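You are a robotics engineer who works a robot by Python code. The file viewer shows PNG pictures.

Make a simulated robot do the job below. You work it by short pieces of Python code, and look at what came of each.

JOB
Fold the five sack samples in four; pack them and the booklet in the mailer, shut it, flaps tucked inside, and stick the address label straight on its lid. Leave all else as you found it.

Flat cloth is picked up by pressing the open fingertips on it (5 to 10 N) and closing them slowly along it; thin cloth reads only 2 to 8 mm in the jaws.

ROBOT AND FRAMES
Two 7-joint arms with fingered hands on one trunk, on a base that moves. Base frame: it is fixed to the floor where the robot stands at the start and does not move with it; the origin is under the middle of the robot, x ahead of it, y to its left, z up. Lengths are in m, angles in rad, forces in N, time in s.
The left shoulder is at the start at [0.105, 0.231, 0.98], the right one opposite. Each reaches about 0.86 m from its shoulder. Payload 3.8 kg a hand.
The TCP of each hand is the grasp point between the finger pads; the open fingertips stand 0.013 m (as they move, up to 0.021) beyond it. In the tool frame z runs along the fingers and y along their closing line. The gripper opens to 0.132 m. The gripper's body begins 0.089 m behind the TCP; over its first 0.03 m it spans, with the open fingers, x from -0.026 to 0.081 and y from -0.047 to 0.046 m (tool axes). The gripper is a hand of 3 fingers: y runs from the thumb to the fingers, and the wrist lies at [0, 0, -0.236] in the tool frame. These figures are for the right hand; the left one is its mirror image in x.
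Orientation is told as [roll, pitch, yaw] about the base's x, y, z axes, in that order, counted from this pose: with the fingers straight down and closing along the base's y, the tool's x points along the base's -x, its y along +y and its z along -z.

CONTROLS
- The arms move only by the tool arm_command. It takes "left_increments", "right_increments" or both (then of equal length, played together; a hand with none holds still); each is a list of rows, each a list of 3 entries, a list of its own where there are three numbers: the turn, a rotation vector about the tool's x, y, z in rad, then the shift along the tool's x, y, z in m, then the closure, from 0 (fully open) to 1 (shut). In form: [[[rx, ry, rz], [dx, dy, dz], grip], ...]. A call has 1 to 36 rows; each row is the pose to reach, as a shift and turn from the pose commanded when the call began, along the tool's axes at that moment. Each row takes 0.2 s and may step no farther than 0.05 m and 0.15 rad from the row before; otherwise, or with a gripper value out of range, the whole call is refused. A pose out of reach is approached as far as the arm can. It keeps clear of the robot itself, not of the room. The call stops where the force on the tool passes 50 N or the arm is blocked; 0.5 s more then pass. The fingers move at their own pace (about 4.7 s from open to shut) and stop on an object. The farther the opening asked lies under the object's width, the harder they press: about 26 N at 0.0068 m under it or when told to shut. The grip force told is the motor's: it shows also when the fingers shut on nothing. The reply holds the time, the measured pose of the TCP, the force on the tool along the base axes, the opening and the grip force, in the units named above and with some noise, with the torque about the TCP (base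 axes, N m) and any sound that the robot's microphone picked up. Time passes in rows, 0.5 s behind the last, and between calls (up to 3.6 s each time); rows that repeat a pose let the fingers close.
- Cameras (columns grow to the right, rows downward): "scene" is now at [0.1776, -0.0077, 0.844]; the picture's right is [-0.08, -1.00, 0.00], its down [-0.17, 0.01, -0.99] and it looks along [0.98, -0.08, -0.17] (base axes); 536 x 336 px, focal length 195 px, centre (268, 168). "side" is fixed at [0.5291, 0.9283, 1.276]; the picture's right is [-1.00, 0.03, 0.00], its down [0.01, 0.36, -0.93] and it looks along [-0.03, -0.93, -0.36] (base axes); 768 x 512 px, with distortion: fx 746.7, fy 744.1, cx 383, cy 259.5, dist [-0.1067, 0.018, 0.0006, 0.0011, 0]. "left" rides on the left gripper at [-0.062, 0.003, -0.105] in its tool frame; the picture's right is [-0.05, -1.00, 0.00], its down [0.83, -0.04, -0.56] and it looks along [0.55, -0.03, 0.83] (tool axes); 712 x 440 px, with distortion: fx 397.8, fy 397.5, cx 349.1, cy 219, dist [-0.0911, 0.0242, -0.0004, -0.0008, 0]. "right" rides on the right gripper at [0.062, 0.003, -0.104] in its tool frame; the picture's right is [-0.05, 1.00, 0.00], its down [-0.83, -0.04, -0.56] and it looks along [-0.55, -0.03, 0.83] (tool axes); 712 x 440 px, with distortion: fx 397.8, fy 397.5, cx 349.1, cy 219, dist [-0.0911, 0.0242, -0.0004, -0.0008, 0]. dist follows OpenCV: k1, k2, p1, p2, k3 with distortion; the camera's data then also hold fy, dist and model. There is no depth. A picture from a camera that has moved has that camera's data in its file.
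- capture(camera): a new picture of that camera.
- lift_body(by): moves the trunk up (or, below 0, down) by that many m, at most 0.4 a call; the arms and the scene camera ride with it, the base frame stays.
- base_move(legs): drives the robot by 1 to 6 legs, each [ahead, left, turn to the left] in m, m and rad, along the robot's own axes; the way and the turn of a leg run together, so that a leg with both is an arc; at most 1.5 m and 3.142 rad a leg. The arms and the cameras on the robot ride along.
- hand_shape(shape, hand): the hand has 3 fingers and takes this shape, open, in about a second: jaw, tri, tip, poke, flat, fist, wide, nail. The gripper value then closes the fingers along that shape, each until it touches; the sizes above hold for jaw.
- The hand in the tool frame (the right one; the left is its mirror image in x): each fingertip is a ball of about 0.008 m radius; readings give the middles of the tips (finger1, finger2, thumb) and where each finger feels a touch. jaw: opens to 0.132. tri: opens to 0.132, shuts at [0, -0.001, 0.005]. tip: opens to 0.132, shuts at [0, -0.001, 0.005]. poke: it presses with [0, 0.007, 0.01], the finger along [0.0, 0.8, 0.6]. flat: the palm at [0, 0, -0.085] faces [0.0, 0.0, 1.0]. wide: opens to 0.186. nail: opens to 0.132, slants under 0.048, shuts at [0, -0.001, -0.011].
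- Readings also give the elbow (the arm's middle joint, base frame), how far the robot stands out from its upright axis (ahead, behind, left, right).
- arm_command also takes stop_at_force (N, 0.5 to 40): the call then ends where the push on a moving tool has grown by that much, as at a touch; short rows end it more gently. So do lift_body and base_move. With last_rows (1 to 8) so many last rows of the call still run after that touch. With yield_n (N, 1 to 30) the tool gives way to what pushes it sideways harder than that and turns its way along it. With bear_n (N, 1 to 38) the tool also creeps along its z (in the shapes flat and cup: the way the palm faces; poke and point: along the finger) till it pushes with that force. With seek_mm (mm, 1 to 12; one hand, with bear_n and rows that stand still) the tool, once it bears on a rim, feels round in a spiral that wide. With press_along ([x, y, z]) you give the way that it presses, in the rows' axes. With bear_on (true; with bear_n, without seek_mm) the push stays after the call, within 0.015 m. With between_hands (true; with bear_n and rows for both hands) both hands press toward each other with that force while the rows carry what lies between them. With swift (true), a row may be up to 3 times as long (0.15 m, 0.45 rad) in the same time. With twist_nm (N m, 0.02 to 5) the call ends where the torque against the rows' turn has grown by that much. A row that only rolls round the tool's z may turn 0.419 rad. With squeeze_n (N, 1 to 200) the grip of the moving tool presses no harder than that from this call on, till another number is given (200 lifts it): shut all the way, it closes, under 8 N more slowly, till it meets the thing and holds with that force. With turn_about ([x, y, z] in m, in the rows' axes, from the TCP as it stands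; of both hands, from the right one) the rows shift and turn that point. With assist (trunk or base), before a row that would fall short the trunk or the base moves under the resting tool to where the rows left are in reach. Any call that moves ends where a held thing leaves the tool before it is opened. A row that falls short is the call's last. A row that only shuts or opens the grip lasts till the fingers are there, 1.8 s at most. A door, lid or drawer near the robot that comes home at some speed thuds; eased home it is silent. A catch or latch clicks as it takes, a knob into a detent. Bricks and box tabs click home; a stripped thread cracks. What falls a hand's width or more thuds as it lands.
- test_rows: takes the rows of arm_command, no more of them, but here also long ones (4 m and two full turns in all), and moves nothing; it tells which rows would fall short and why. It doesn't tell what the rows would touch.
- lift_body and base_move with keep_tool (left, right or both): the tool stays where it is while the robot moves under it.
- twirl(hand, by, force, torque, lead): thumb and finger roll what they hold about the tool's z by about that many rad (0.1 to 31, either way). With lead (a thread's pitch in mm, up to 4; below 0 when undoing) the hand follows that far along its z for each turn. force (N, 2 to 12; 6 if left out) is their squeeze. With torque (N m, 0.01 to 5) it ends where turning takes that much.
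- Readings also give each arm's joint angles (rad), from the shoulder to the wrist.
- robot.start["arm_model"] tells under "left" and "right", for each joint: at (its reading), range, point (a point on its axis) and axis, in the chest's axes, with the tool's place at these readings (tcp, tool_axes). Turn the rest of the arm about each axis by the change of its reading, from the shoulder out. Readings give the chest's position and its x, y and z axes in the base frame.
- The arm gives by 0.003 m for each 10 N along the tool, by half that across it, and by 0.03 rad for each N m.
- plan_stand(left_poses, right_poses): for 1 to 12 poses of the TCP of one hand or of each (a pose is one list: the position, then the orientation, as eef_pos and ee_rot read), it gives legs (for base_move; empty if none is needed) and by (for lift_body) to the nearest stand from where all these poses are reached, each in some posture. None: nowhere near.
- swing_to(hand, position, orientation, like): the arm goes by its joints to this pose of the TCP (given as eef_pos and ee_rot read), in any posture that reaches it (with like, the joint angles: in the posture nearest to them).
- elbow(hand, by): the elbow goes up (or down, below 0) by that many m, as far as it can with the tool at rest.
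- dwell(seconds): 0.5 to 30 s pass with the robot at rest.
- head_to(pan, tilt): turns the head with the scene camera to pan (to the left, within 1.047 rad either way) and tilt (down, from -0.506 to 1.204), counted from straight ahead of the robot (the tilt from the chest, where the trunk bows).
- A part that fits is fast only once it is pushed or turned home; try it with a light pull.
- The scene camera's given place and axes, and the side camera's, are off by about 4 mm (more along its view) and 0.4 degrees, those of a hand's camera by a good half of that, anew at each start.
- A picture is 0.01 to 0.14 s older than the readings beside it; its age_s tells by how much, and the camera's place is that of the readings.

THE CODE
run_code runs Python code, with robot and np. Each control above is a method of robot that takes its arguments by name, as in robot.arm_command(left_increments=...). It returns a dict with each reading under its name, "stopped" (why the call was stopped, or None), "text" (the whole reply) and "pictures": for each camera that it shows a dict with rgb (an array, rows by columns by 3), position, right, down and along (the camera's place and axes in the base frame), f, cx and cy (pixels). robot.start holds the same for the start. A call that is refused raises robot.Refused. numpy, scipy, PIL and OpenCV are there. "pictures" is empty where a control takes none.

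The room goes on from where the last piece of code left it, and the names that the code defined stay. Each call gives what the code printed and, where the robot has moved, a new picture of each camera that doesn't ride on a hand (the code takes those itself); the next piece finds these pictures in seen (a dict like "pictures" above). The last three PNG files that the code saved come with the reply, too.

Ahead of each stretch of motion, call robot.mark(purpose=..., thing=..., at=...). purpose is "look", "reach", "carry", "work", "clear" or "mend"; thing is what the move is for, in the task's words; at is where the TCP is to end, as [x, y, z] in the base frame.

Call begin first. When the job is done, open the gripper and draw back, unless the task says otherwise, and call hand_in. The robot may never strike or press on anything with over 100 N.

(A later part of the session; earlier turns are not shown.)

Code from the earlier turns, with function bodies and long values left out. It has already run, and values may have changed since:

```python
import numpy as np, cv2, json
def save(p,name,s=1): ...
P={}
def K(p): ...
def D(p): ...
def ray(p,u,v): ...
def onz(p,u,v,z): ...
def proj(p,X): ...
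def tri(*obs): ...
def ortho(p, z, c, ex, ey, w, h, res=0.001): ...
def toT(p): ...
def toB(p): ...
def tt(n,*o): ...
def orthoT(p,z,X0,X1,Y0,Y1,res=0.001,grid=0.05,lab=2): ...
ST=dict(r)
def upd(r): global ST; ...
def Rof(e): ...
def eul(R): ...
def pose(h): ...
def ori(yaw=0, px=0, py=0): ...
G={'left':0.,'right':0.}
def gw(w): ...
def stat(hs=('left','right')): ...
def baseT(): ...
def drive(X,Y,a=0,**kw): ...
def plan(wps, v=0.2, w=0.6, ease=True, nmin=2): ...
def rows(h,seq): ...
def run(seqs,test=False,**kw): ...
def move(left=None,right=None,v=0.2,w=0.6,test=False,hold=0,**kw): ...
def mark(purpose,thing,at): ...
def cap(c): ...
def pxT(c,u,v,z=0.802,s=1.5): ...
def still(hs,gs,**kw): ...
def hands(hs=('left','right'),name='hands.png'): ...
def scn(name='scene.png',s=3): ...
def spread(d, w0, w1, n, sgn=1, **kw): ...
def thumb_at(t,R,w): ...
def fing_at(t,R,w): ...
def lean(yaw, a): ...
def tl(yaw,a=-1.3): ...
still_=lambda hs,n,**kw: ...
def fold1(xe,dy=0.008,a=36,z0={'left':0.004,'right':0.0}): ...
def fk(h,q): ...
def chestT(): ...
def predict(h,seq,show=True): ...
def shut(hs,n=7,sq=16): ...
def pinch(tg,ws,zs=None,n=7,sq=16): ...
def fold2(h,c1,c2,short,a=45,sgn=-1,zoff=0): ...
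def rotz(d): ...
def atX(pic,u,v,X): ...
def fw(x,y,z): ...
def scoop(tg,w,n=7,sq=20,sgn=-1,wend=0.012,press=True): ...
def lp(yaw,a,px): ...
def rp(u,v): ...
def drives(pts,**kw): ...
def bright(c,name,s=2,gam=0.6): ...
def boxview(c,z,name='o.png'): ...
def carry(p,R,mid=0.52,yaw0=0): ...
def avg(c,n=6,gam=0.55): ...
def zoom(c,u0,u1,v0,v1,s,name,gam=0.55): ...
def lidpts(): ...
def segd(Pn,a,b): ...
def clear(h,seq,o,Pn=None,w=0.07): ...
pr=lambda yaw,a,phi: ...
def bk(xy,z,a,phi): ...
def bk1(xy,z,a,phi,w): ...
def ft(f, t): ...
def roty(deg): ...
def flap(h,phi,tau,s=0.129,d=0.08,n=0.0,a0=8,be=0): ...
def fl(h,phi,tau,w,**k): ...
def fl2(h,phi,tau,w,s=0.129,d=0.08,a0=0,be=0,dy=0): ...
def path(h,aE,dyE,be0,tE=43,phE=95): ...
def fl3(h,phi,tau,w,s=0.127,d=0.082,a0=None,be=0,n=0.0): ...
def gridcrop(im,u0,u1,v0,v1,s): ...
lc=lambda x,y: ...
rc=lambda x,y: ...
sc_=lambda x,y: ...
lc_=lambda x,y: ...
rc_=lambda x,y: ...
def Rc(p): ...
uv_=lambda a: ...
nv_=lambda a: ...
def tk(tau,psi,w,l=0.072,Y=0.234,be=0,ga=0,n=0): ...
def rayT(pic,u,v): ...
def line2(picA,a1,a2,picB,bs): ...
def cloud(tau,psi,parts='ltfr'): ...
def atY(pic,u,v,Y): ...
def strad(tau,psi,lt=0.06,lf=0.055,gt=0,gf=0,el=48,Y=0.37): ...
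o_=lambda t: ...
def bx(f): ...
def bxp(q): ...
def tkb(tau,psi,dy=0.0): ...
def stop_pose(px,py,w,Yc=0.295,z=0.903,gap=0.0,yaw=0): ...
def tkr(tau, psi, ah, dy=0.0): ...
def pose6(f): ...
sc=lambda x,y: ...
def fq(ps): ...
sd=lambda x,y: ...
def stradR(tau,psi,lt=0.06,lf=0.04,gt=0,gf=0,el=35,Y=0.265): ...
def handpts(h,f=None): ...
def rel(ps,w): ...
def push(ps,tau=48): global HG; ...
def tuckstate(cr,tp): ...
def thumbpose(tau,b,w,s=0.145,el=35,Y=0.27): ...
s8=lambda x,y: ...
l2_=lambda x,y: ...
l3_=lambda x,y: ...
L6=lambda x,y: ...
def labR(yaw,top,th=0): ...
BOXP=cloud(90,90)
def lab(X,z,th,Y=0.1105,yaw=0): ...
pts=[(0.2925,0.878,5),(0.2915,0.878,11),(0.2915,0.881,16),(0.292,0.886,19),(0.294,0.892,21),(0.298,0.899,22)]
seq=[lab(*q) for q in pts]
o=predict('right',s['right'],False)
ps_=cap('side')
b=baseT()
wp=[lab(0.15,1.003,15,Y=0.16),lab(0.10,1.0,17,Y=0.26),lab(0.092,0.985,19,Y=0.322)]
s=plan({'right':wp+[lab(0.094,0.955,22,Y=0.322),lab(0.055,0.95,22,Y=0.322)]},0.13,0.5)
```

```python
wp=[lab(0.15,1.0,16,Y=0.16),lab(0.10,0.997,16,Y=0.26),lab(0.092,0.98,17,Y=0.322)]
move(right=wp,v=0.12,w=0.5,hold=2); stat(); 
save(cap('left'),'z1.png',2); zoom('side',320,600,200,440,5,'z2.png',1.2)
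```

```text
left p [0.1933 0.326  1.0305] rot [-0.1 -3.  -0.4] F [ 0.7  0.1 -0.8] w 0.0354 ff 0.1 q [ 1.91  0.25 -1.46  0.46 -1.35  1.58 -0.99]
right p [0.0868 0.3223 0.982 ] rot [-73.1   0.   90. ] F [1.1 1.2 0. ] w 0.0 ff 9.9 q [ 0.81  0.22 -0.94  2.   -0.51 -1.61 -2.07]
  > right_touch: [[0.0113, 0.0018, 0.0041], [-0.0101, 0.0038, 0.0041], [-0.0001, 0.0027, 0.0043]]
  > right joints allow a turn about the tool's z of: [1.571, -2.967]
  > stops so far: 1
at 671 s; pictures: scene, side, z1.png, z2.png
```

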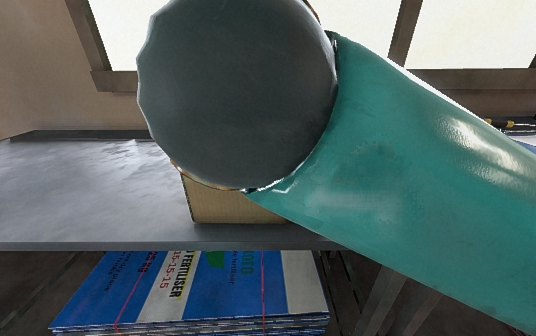

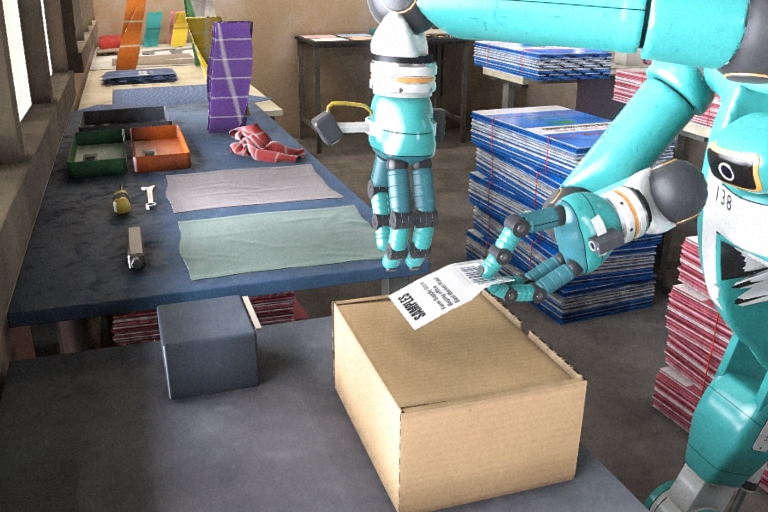

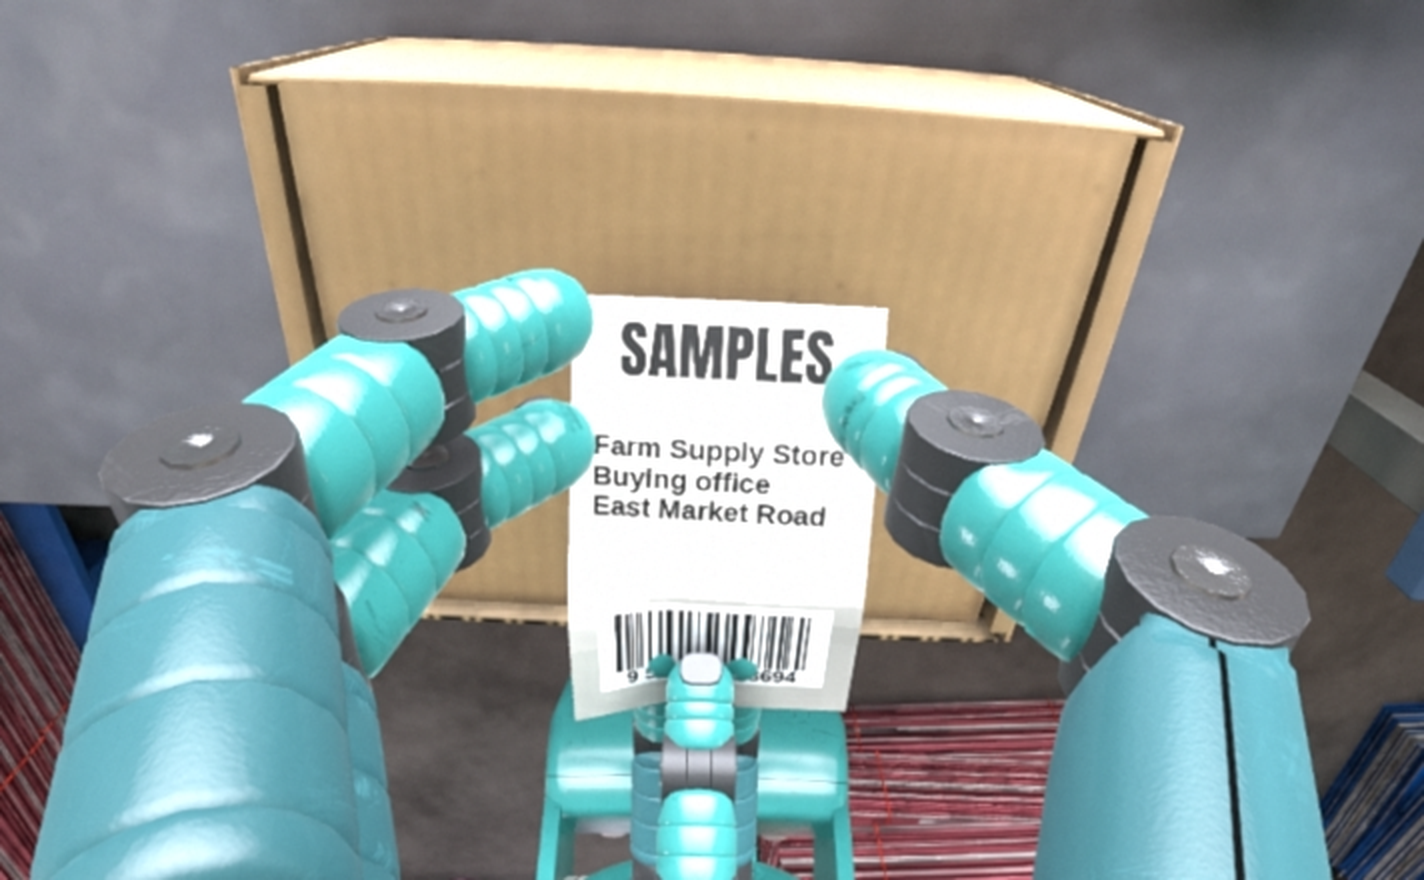

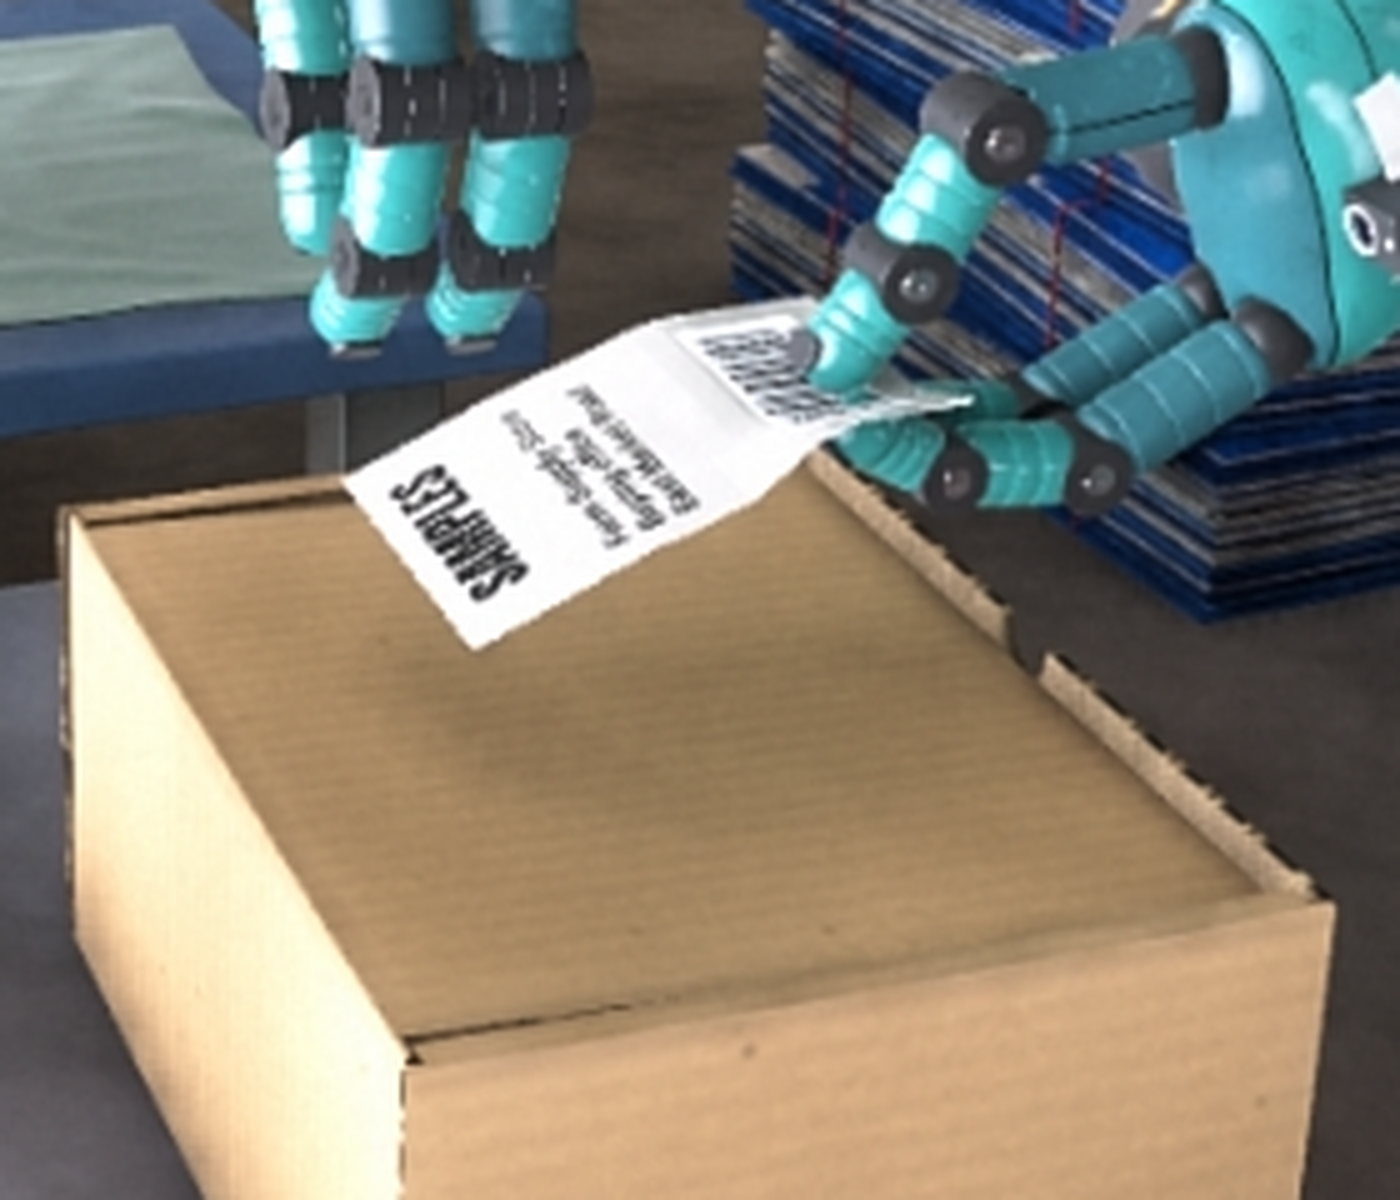

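```python
pl=P['left']; ps_=P['side']
L2=lambda x,y:(pl,x/2-0.25,y/2-0.25); s5=lambda x,y:(ps_,320+x/5-0.4,200+y/5-0.4)
fr=tt('far right',L2(888,308),s5(343,480)); nl=tt('near left',L2(575,718),s5(972,402))
o_,d1=rayT(*L2(888,308)); _,d2=rayT(*L2(595,294)); n_=np.cross(d1,d2); ob,db=rayT(*s5(477,651)); fl_=ob+db*((o_-ob)@n_)/(db@n_); print('far left',fl_)
ob,db=rayT(*s5(343,480)); fr2=ob+db*((o_-ob)@n_)/(db@n_); print('far right',fr2, 'yaw',np.degrees(np.arctan2(-(fl_-fr2)[0],(fl_-fr2)[1])))
for z in (0.94,0.95):
    a=pxT(*L2(888,308),z,1); b=pxT(*L2(595,294),z,1); print(z,a,b,np.degrees(np.arctan2(-(b-a)[0],(b-a)[1])))
a=pxT(*L2(1135,141),0.92,1); b=pxT(*L2(275,84),0.92,1); print('lid back',a,b,np.degrees(np.arctan2(-(b-a)[0],(b-a)[1])))
a=pxT(*L2(1183,128),0.919,1); b=pxT(*L2(1012,640),0.919,1); print('right wall',a,b,np.degrees(np.arctan2((a-b)[1],(a-b)[0])))
a=pxT(*L2(231,68),0.919,1); b=pxT(*L2(290,365),0.919,1); print('left wall',a,b,np.degrees(np.arctan2((a-b)[1],(a-b)[0])))
print('side BL',tt('BL',L2(231,68),s5(408,1068)),tt('BR',L2(1183,128),s5(58,510)))
# label long edges (left cam), assuming the slope from the side view
for n2,(x,y),z in (('R far',(888,308),0.944),('R kink',(864,605),0.975),('L mid',(571,370),0.951),('L kink',(567,600),0.975)): print(n2,pxT(*L2(x,y),z,1))
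```

```text
far right [0.1826 0.2773 0.9519] [0.003, 0.003]
near left [0.0755 0.3542 0.9888] [0.0042, 0.0042]
far left [0.1705 0.3191 0.9278]
far right [0.1719 0.2375 0.9326] yaw 0.9785115122016531
0.94 [0.1749 0.2743 0.94  ] [0.1753 0.3519 0.94  ] -0.2940304055159804
0.95 [0.1787 0.2771 0.95  ] [0.1791 0.3507 0.95  ] -0.29403040551598586
lid back [0.2188 0.2088 0.92  ] [0.2229 0.4367 0.92  ] -1.010618023552078
right wall [0.2231 0.1957 0.919 ] [0.0345 0.1969 0.919 ] -0.3720016311654684
left wall [0.2265 0.4482 0.919 ] [0.141  0.4496 0.919 ] -0.950342141563745
BL [0.2293 0.448  0.9178] [0.0029, 0.0029]
BR [0.2244 0.1912 0.9127] [0.0022, 0.0022]
side BL [0.2293 0.448  0.9178] [0.2244 0.1912 0.9127]
R far [0.1764 0.2754 0.944 ]
R kink [0.1019 0.276  0.975 ]
L mid [0.1583 0.3572 0.951 ]
L kink [0.1005 0.3574 0.975 ]
at 671 s; pictures: none, as the robot has not moved
```

```python
print('PIP',atY(*s5(1095,475),0.342),'DIP',atY(*s5(950,480),0.342),'bottom',atY(*s5(1090,511),0.338))
pL,RL=pose('left'); RLp=ori(-0.8,2,0)
r_end=lab(0.0985,0.954,20,Y=0.329,yaw=-0.5)
l_end=(np.array([0.170,0.3225,0.962]),RLp,gw(0.034))
mark('carry','address label',r_end[0])
move(left=[(np.array([0.18,0.324,1.0]),RLp,gw(0.034)),l_end],right=[lab(0.0975,0.967,18.5,Y=0.329,yaw=-0.5),r_end],v=0.05,w=0.4,hold=1); stat()
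save(cap('left'),'z1.png',2); zoom('side',320,600,200,440,5,'z2.png',1.2)
```

```text
PIP [0.0407 0.342  0.959 ] DIP [0.0752 0.342  0.9628] bottom [0.0388 0.338  0.9486]
left p [0.17   0.3235 0.9613] rot [ 0.1 -2.  -0.9] F [ 0.9 -0.1 -0.7] w 0.0339 ff 0.1 q [ 1.8   0.35 -1.48  0.78 -1.39  1.46 -0.81]
right p [0.0948 0.3291 0.9553] rot [-70.    0.   89.5] F [1.2 1.3 0. ] w 0.0 ff 9.8 q [ 0.8   0.2  -0.93  1.92 -0.48 -1.58 -2.04]
  > right_touch: [[0.0104, 0.0023, 0.0045], [-0.0102, 0.0029, 0.0048], [-0.0004, 0.0032, 0.004]]
  > left joints allow a turn about the tool's z of: [2.094, -3.84]
  > right joints allow a turn about the tool's z of: [1.571, -2.967]
  > stops so far: 1
at 673 s; pictures: scene, side, z1.png, z2.png
```

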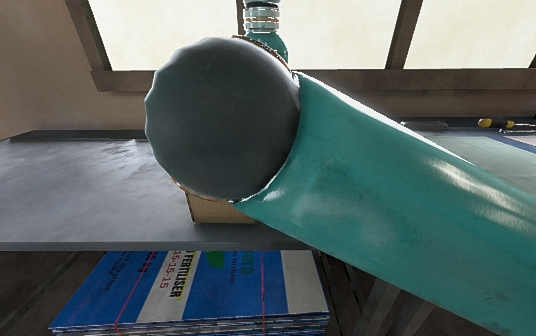

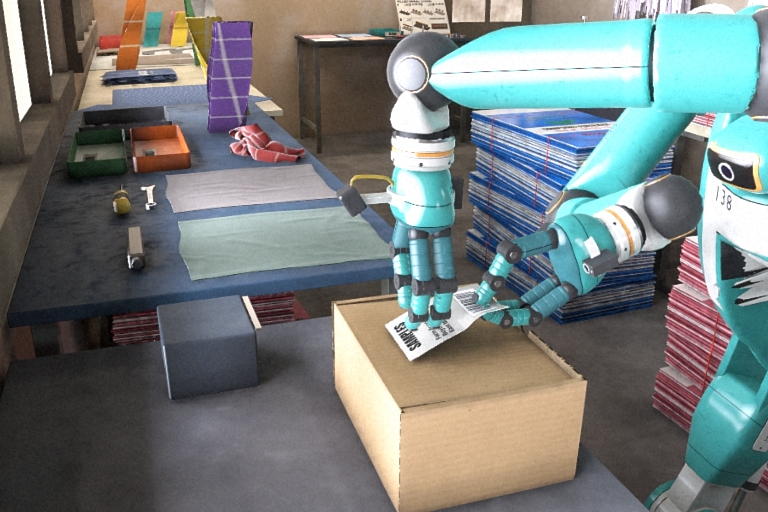

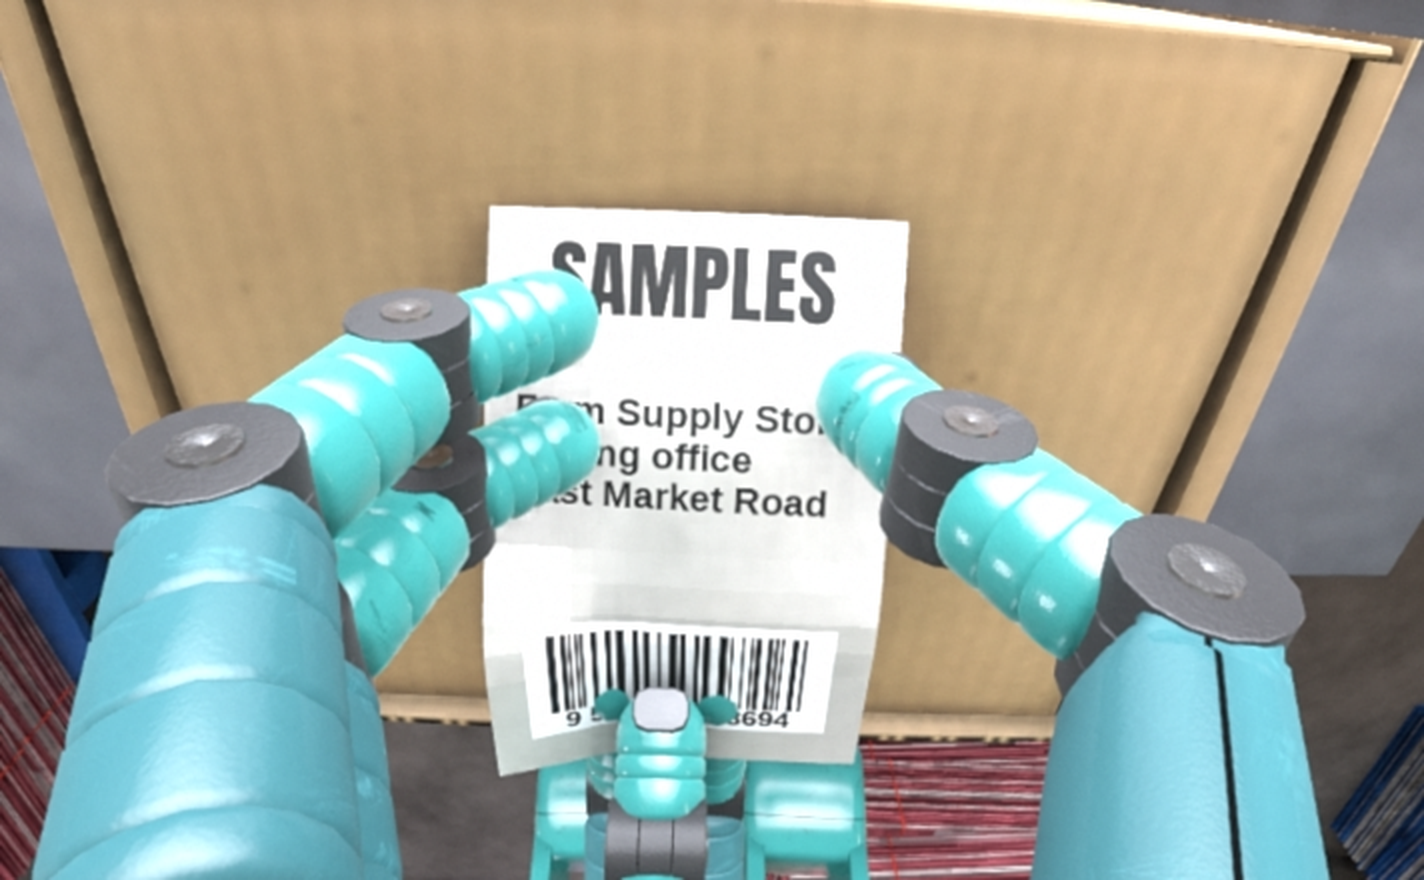

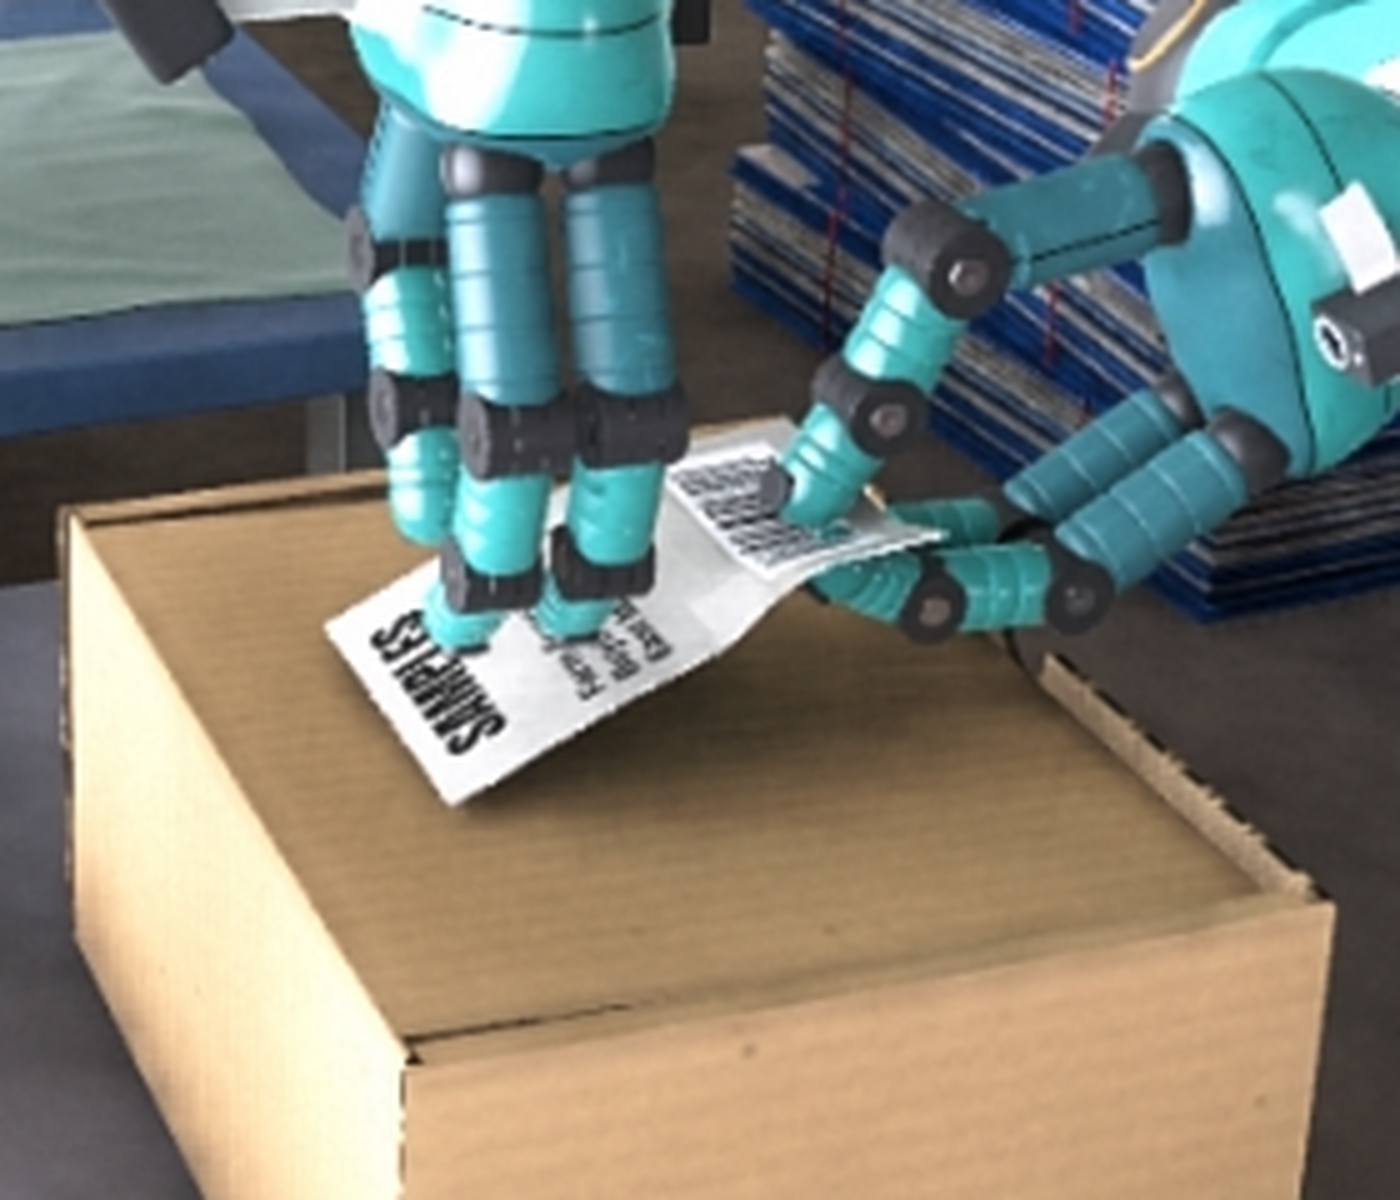

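```python
pl=P['left']; ps_=P['side']
L2=lambda x,y:(pl,x/2-0.25,y/2-0.25); s5=lambda x,y:(ps_,320+x/5-0.4,200+y/5-0.4)
tt('far right',L2(909,222),s5(325,624)); tt('far left',L2(490,206),s5(453,806)); tt('BR',L2(1418,38),s5(58,510))
for z in (0.919,):
    a=pxT(*L2(909,222),z,1); b=pxT(*L2(490,206),z,1); print(z,a,b,np.linalg.norm(a-b),np.degrees(np.arctan2(-(b-a)[0],(b-a)[1])))
a=pxT(*L2(1345,55),0.92,1); b=pxT(*L2(960,5),0.92,1); print('lid back',a,b,np.degrees(np.arctan2(-(b-a)[0],(b-a)[1])))
a=pxT(*L2(1352,60),0.919,1); b=pxT(*L2(1157,512),0.916,1); print('lid right',a,b,np.degrees(np.arctan2((a-b)[1],(a-b)[0])))
a=pxT(*L2(48,5),0.919,1); b=pxT(*L2(176,405),0.916,1); print('lid left',a,b,np.degrees(np.arctan2((a-b)[1],(a-b)[0])))
a=pxT(*L2(1050,738),0.919,1); b=pxT(*L2(385,720),0.919,1); print('front',a,b,np.degrees(np.arctan2(-(b-a)[0],(b-a)[1])))
a=pxT(*s5(325,624),0.917,1); b=pxT(*s5(453,806),0.917,1); print('side: label',a,b,np.degrees(np.arctan2(-(b-a)[0],(b-a)[1])))
a=pxT(*s5(85,522),0.917,1); b=pxT(*s5(405,1035),0.917,1); print('side: hinge',a,b,np.degrees(np.arctan2(-(b-a)[0],(b-a)[1])))
```

```text
far right [0.1895 0.284  0.9212] [0.0024, 0.0024]
far left [0.1892 0.3626 0.9182] [0.0028, 0.0028]
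BR [0.2258 0.1905 0.9123] [0.0008, 0.0008]
0.919 [0.1865 0.2837 0.919 ] [0.1866 0.3631 0.919 ] 0.07937215534011151 -0.048818299209491274
lid back [0.2215 0.21   0.92  ] [0.2243 0.2813 0.92  ] -2.2124963391622483
lid right [0.2208 0.2075 0.919 ] [0.1177 0.2084 0.916 ] -0.47520729549152924
lid left [0.2207 0.4379 0.919 ] [0.1392 0.4404 0.916 ] -1.7664121520575586
front [0.0355 0.2132 0.919 ] [0.0371 0.4093 0.919 ] -0.48647721105220865
side: label [0.1893 0.2763 0.917 ] [0.1916 0.3615 0.917 ] -1.4912591307841652
side: hinge [0.2247 0.2082 0.917 ] [0.2288 0.437  0.917 ] -1.0367364907346832
at 673 s; pictures: none, as the robot has not moved
```

```python
pl_=lambda X,z,w=0.034:(np.array([X,0.3235,z]),RLp,gw(w))
zs=[0.955,0.949,0.944,0.940,0.937,0.9345,0.9325,0.931,0.9295,0.928,0.9265]
sL=[pl_(0.168,z) for z in zs]
sR=[lab(0.0985+0.003*t,0.954-0.0015*t,20+3*t,Y=0.329,yaw=-0.5) for t in np.minimum(1,np.arange(1,len(zs)+1)/5)]
mark('work','address label',pl_(0.168,0.931)[0])
run({'left':sL,'right':sR},stop_at_force=4); stat()
save(cap('left'),'z1.png',2); zoom('side',320,600,200,440,5,'z2.png',1.2)
```

```text
STOPPED: stopped in row 8 (left hand): the force on the tool changed by as much as was asked; the commanded pose now lies on the row's line, as far along as the tool got
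left p [0.168  0.3224 0.9354] rot [ 0.1 -2.  -0.9] F [0.7 0.2 0. ] w 0.0345 ff 0.1 q [ 1.77  0.34 -1.5   0.78 -1.41  1.42 -0.8 ]
right p [0.0968 0.3286 0.9538] rot [-66.7   0.1  89.6] F [ 1.3  0.9 -1.2] w 0.0 ff 7.3 q [ 0.82  0.19 -0.9   1.92 -0.41 -1.6  -2.08]
  > left_touch: [-, -, [-0.0021, -0.0295, 0.0145]]
  > right_touch: [[0.0119, 0.0021, 0.0051], [-0.0107, 0.0036, 0.0043], [-0.0003, 0.0039, 0.0026]]
  > left joints allow a turn about the tool's z of: [2.094, -3.84]
  > right joints allow a turn about the tool's z of: [1.396, -2.967]
  > stops so far: 1
  > stopped in row 8 (left hand): the force on the tool changed by as much as was asked; the commanded pose now lies on the row's line, as far along as the tool got
at 676 s; pictures: scene, side, z1.png, z2.png
```

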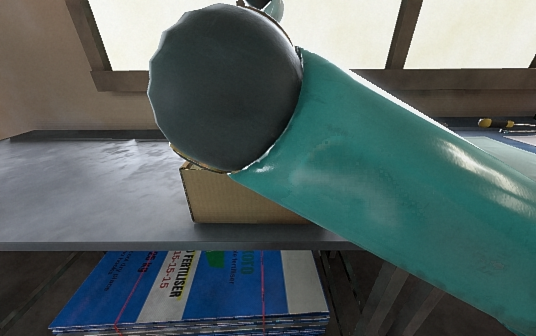

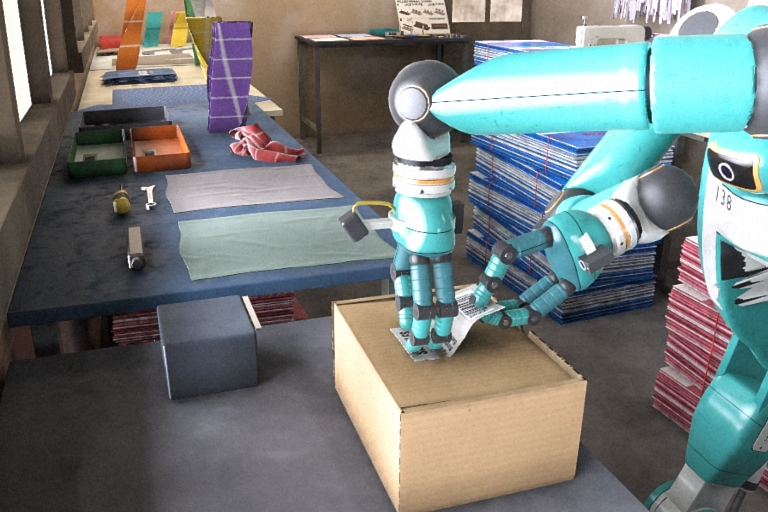

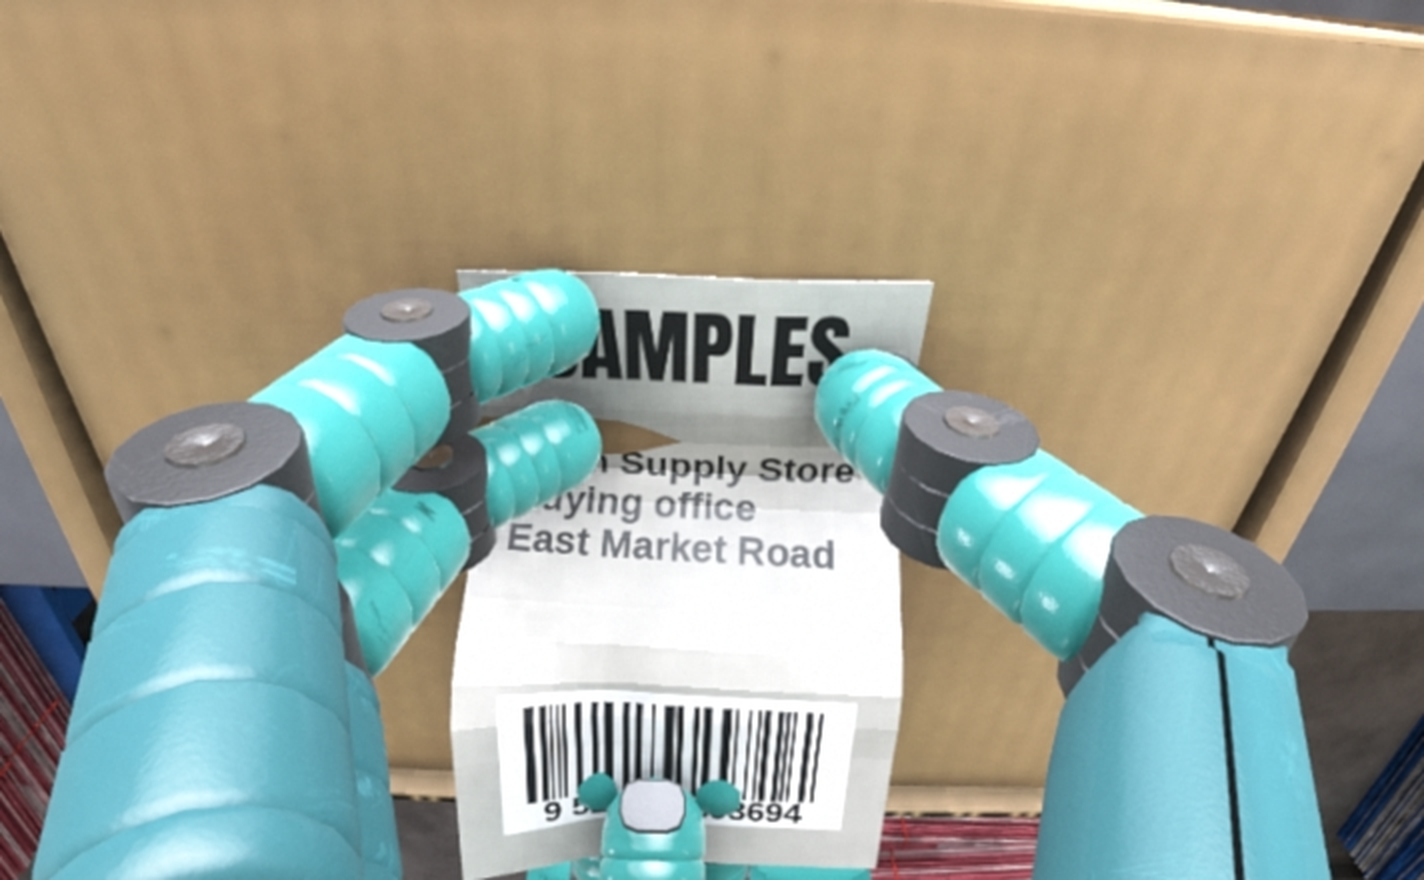

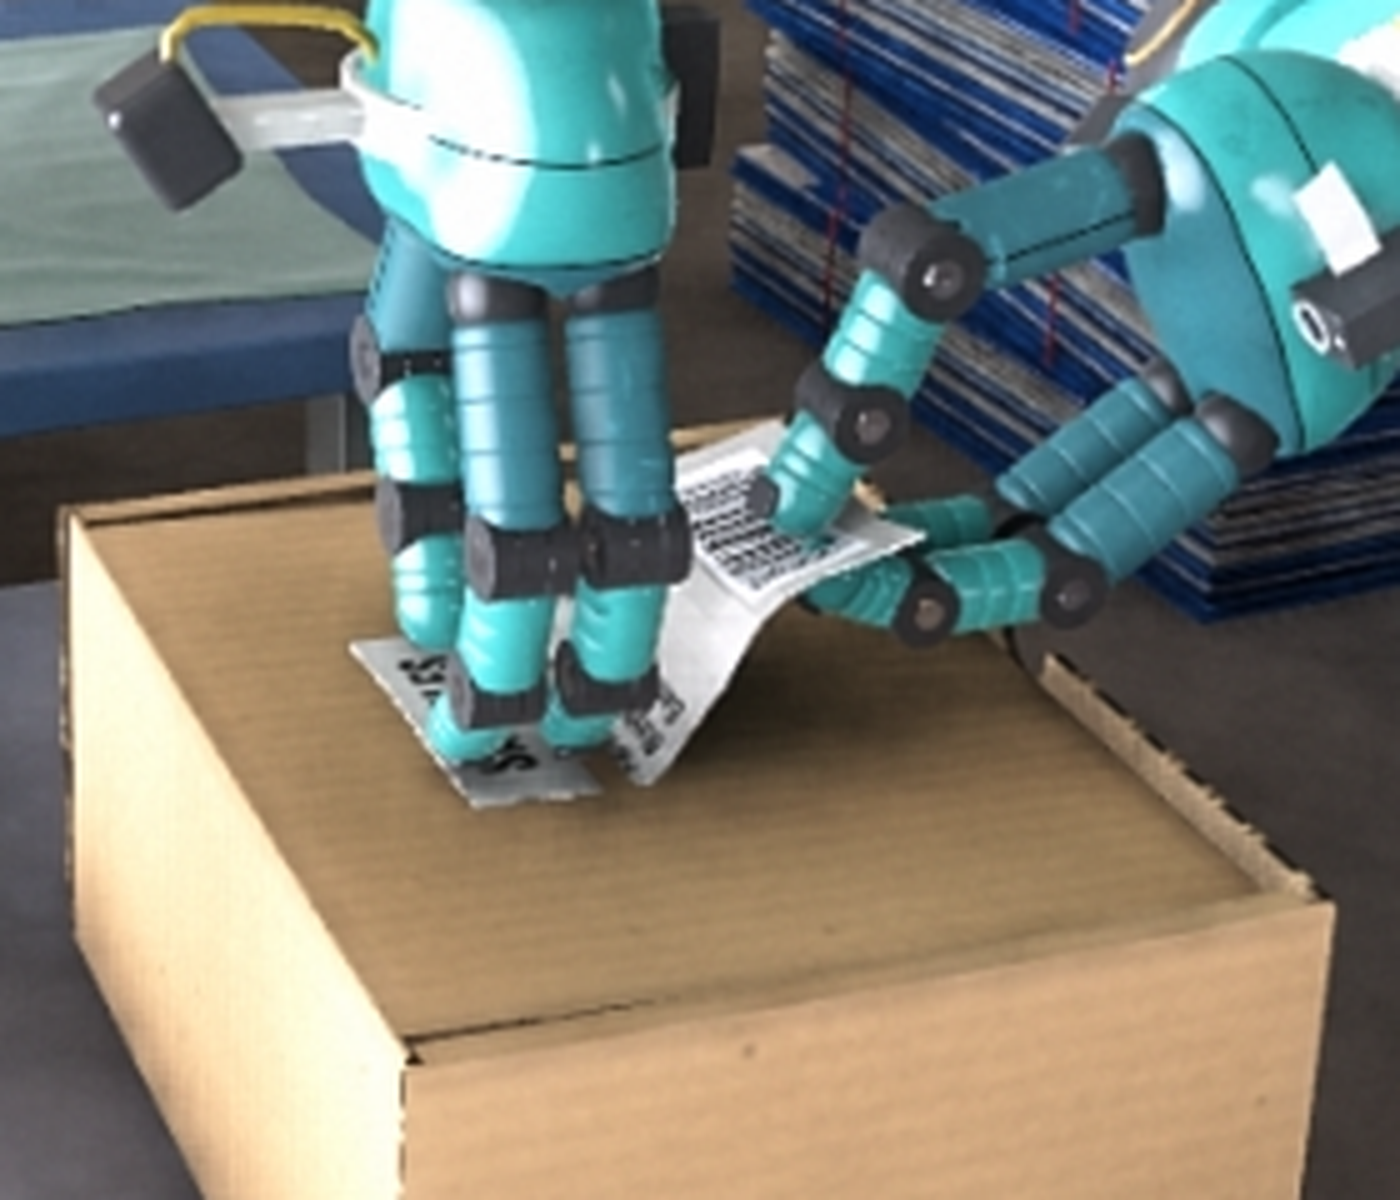

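```python
zoom('left',215,475,120,300,5,'z1.png',1.0)
zoom('side',400,480,315,375,14,'z2.png',1.0)
pL,RL=pose('left'); print([ (pL+RL@np.array(t)).round(4) for t in ST['left_fingertips']])
pl=P['left']; L2=lambda x,y:(pl,x/2-0.25,y/2-0.25)
a=pxT(*L2(933,282),0.919,1); b=pxT(*L2(457,270),0.919,1); print(a,b,np.linalg.norm(a-b),np.degrees(np.arctan2(-(b-a)[0],(b-a)[1])))
```

```text
[array([0.1808, 0.3471, 0.9307]), array([0.1575, 0.3476, 0.93  ]), array([0.1678, 0.296 , 0.9315])]
[0.1823 0.2845 0.919 ] [0.1814 0.3621 0.919 ] 0.07755534666231689 0.6276044378858485
at 676 s; pictures: z1.png, z2.png
```

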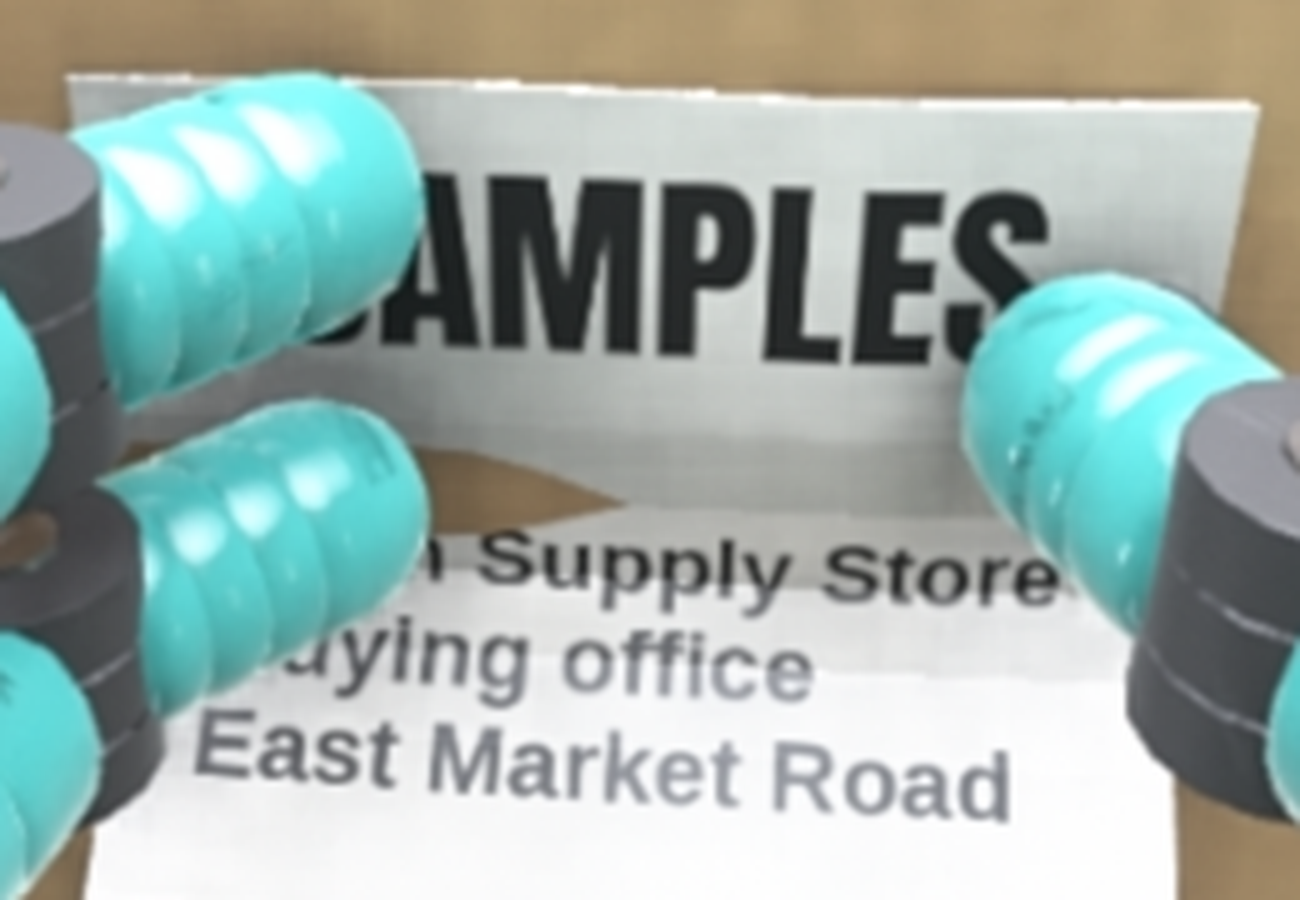

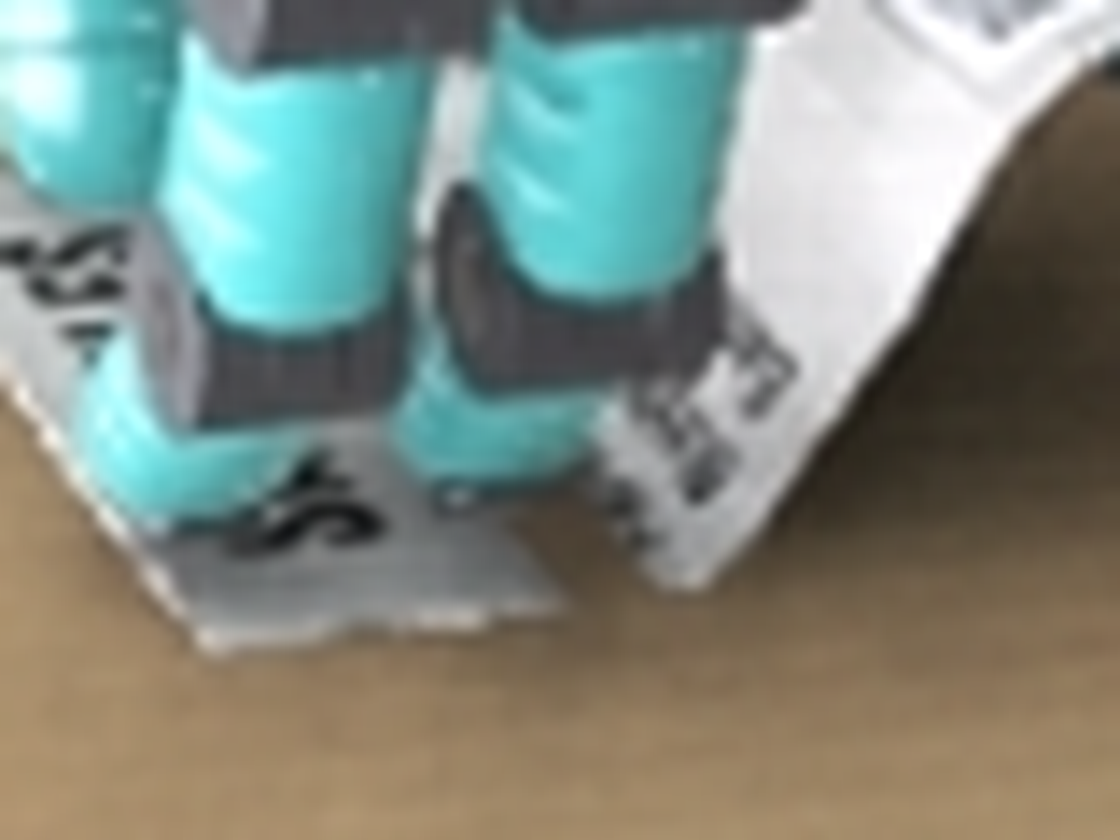

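```python
def labo(X,z,w): 
    f=lab(X,z,23,Y=0.329,yaw=-0.5); return (f[0],f[1],gw(w))
sR=[labo(0.1005,0.954,0.005),labo(0.099,0.956,0.011),labo(0.094,0.958,0.014),labo(0.086,0.960,0.015),labo(0.076,0.961,0.015),labo(0.066,0.962,0.015),labo(0.058,0.963,0.015),labo(0.055,0.963,0.015)]
sL=[(np.array([0.168,0.3228,0.9348]),RLp,G['left'])]*len(sR)
mark('clear','address label',sR[-1][0])
run({'left':sL,'right':sR}); stat()
save(cap('left'),'z1.png',2); zoom('side',320,600,200,440,5,'z2.png',1.2)
```

```text
left p [0.168  0.3229 0.9349] rot [-0.1 -2.  -0.6] F [ 0.7 -0.1 -0.7] w 0.0357 ff 0.0 q [ 1.76  0.35 -1.5   0.79 -1.41  1.42 -0.79]
right p [0.0506 0.329  0.9646] rot [-66.8   0.1  89.6] F [ 1.   1.1 -0.2] w 0.0162 ff 0.0 q [ 0.78  0.18 -0.96  2.05 -0.47 -1.74 -2.1 ]
  > right_touch: [[0.0115, 0.008, 0.0049], -, -]
  > left joints allow a turn about the tool's z of: [2.094, -3.84]
  > right joints allow a turn about the tool's z of: [1.396, -3.142]
  > stops so far: 1
at 678 s; pictures: scene, side, z1.png, z2.png
```

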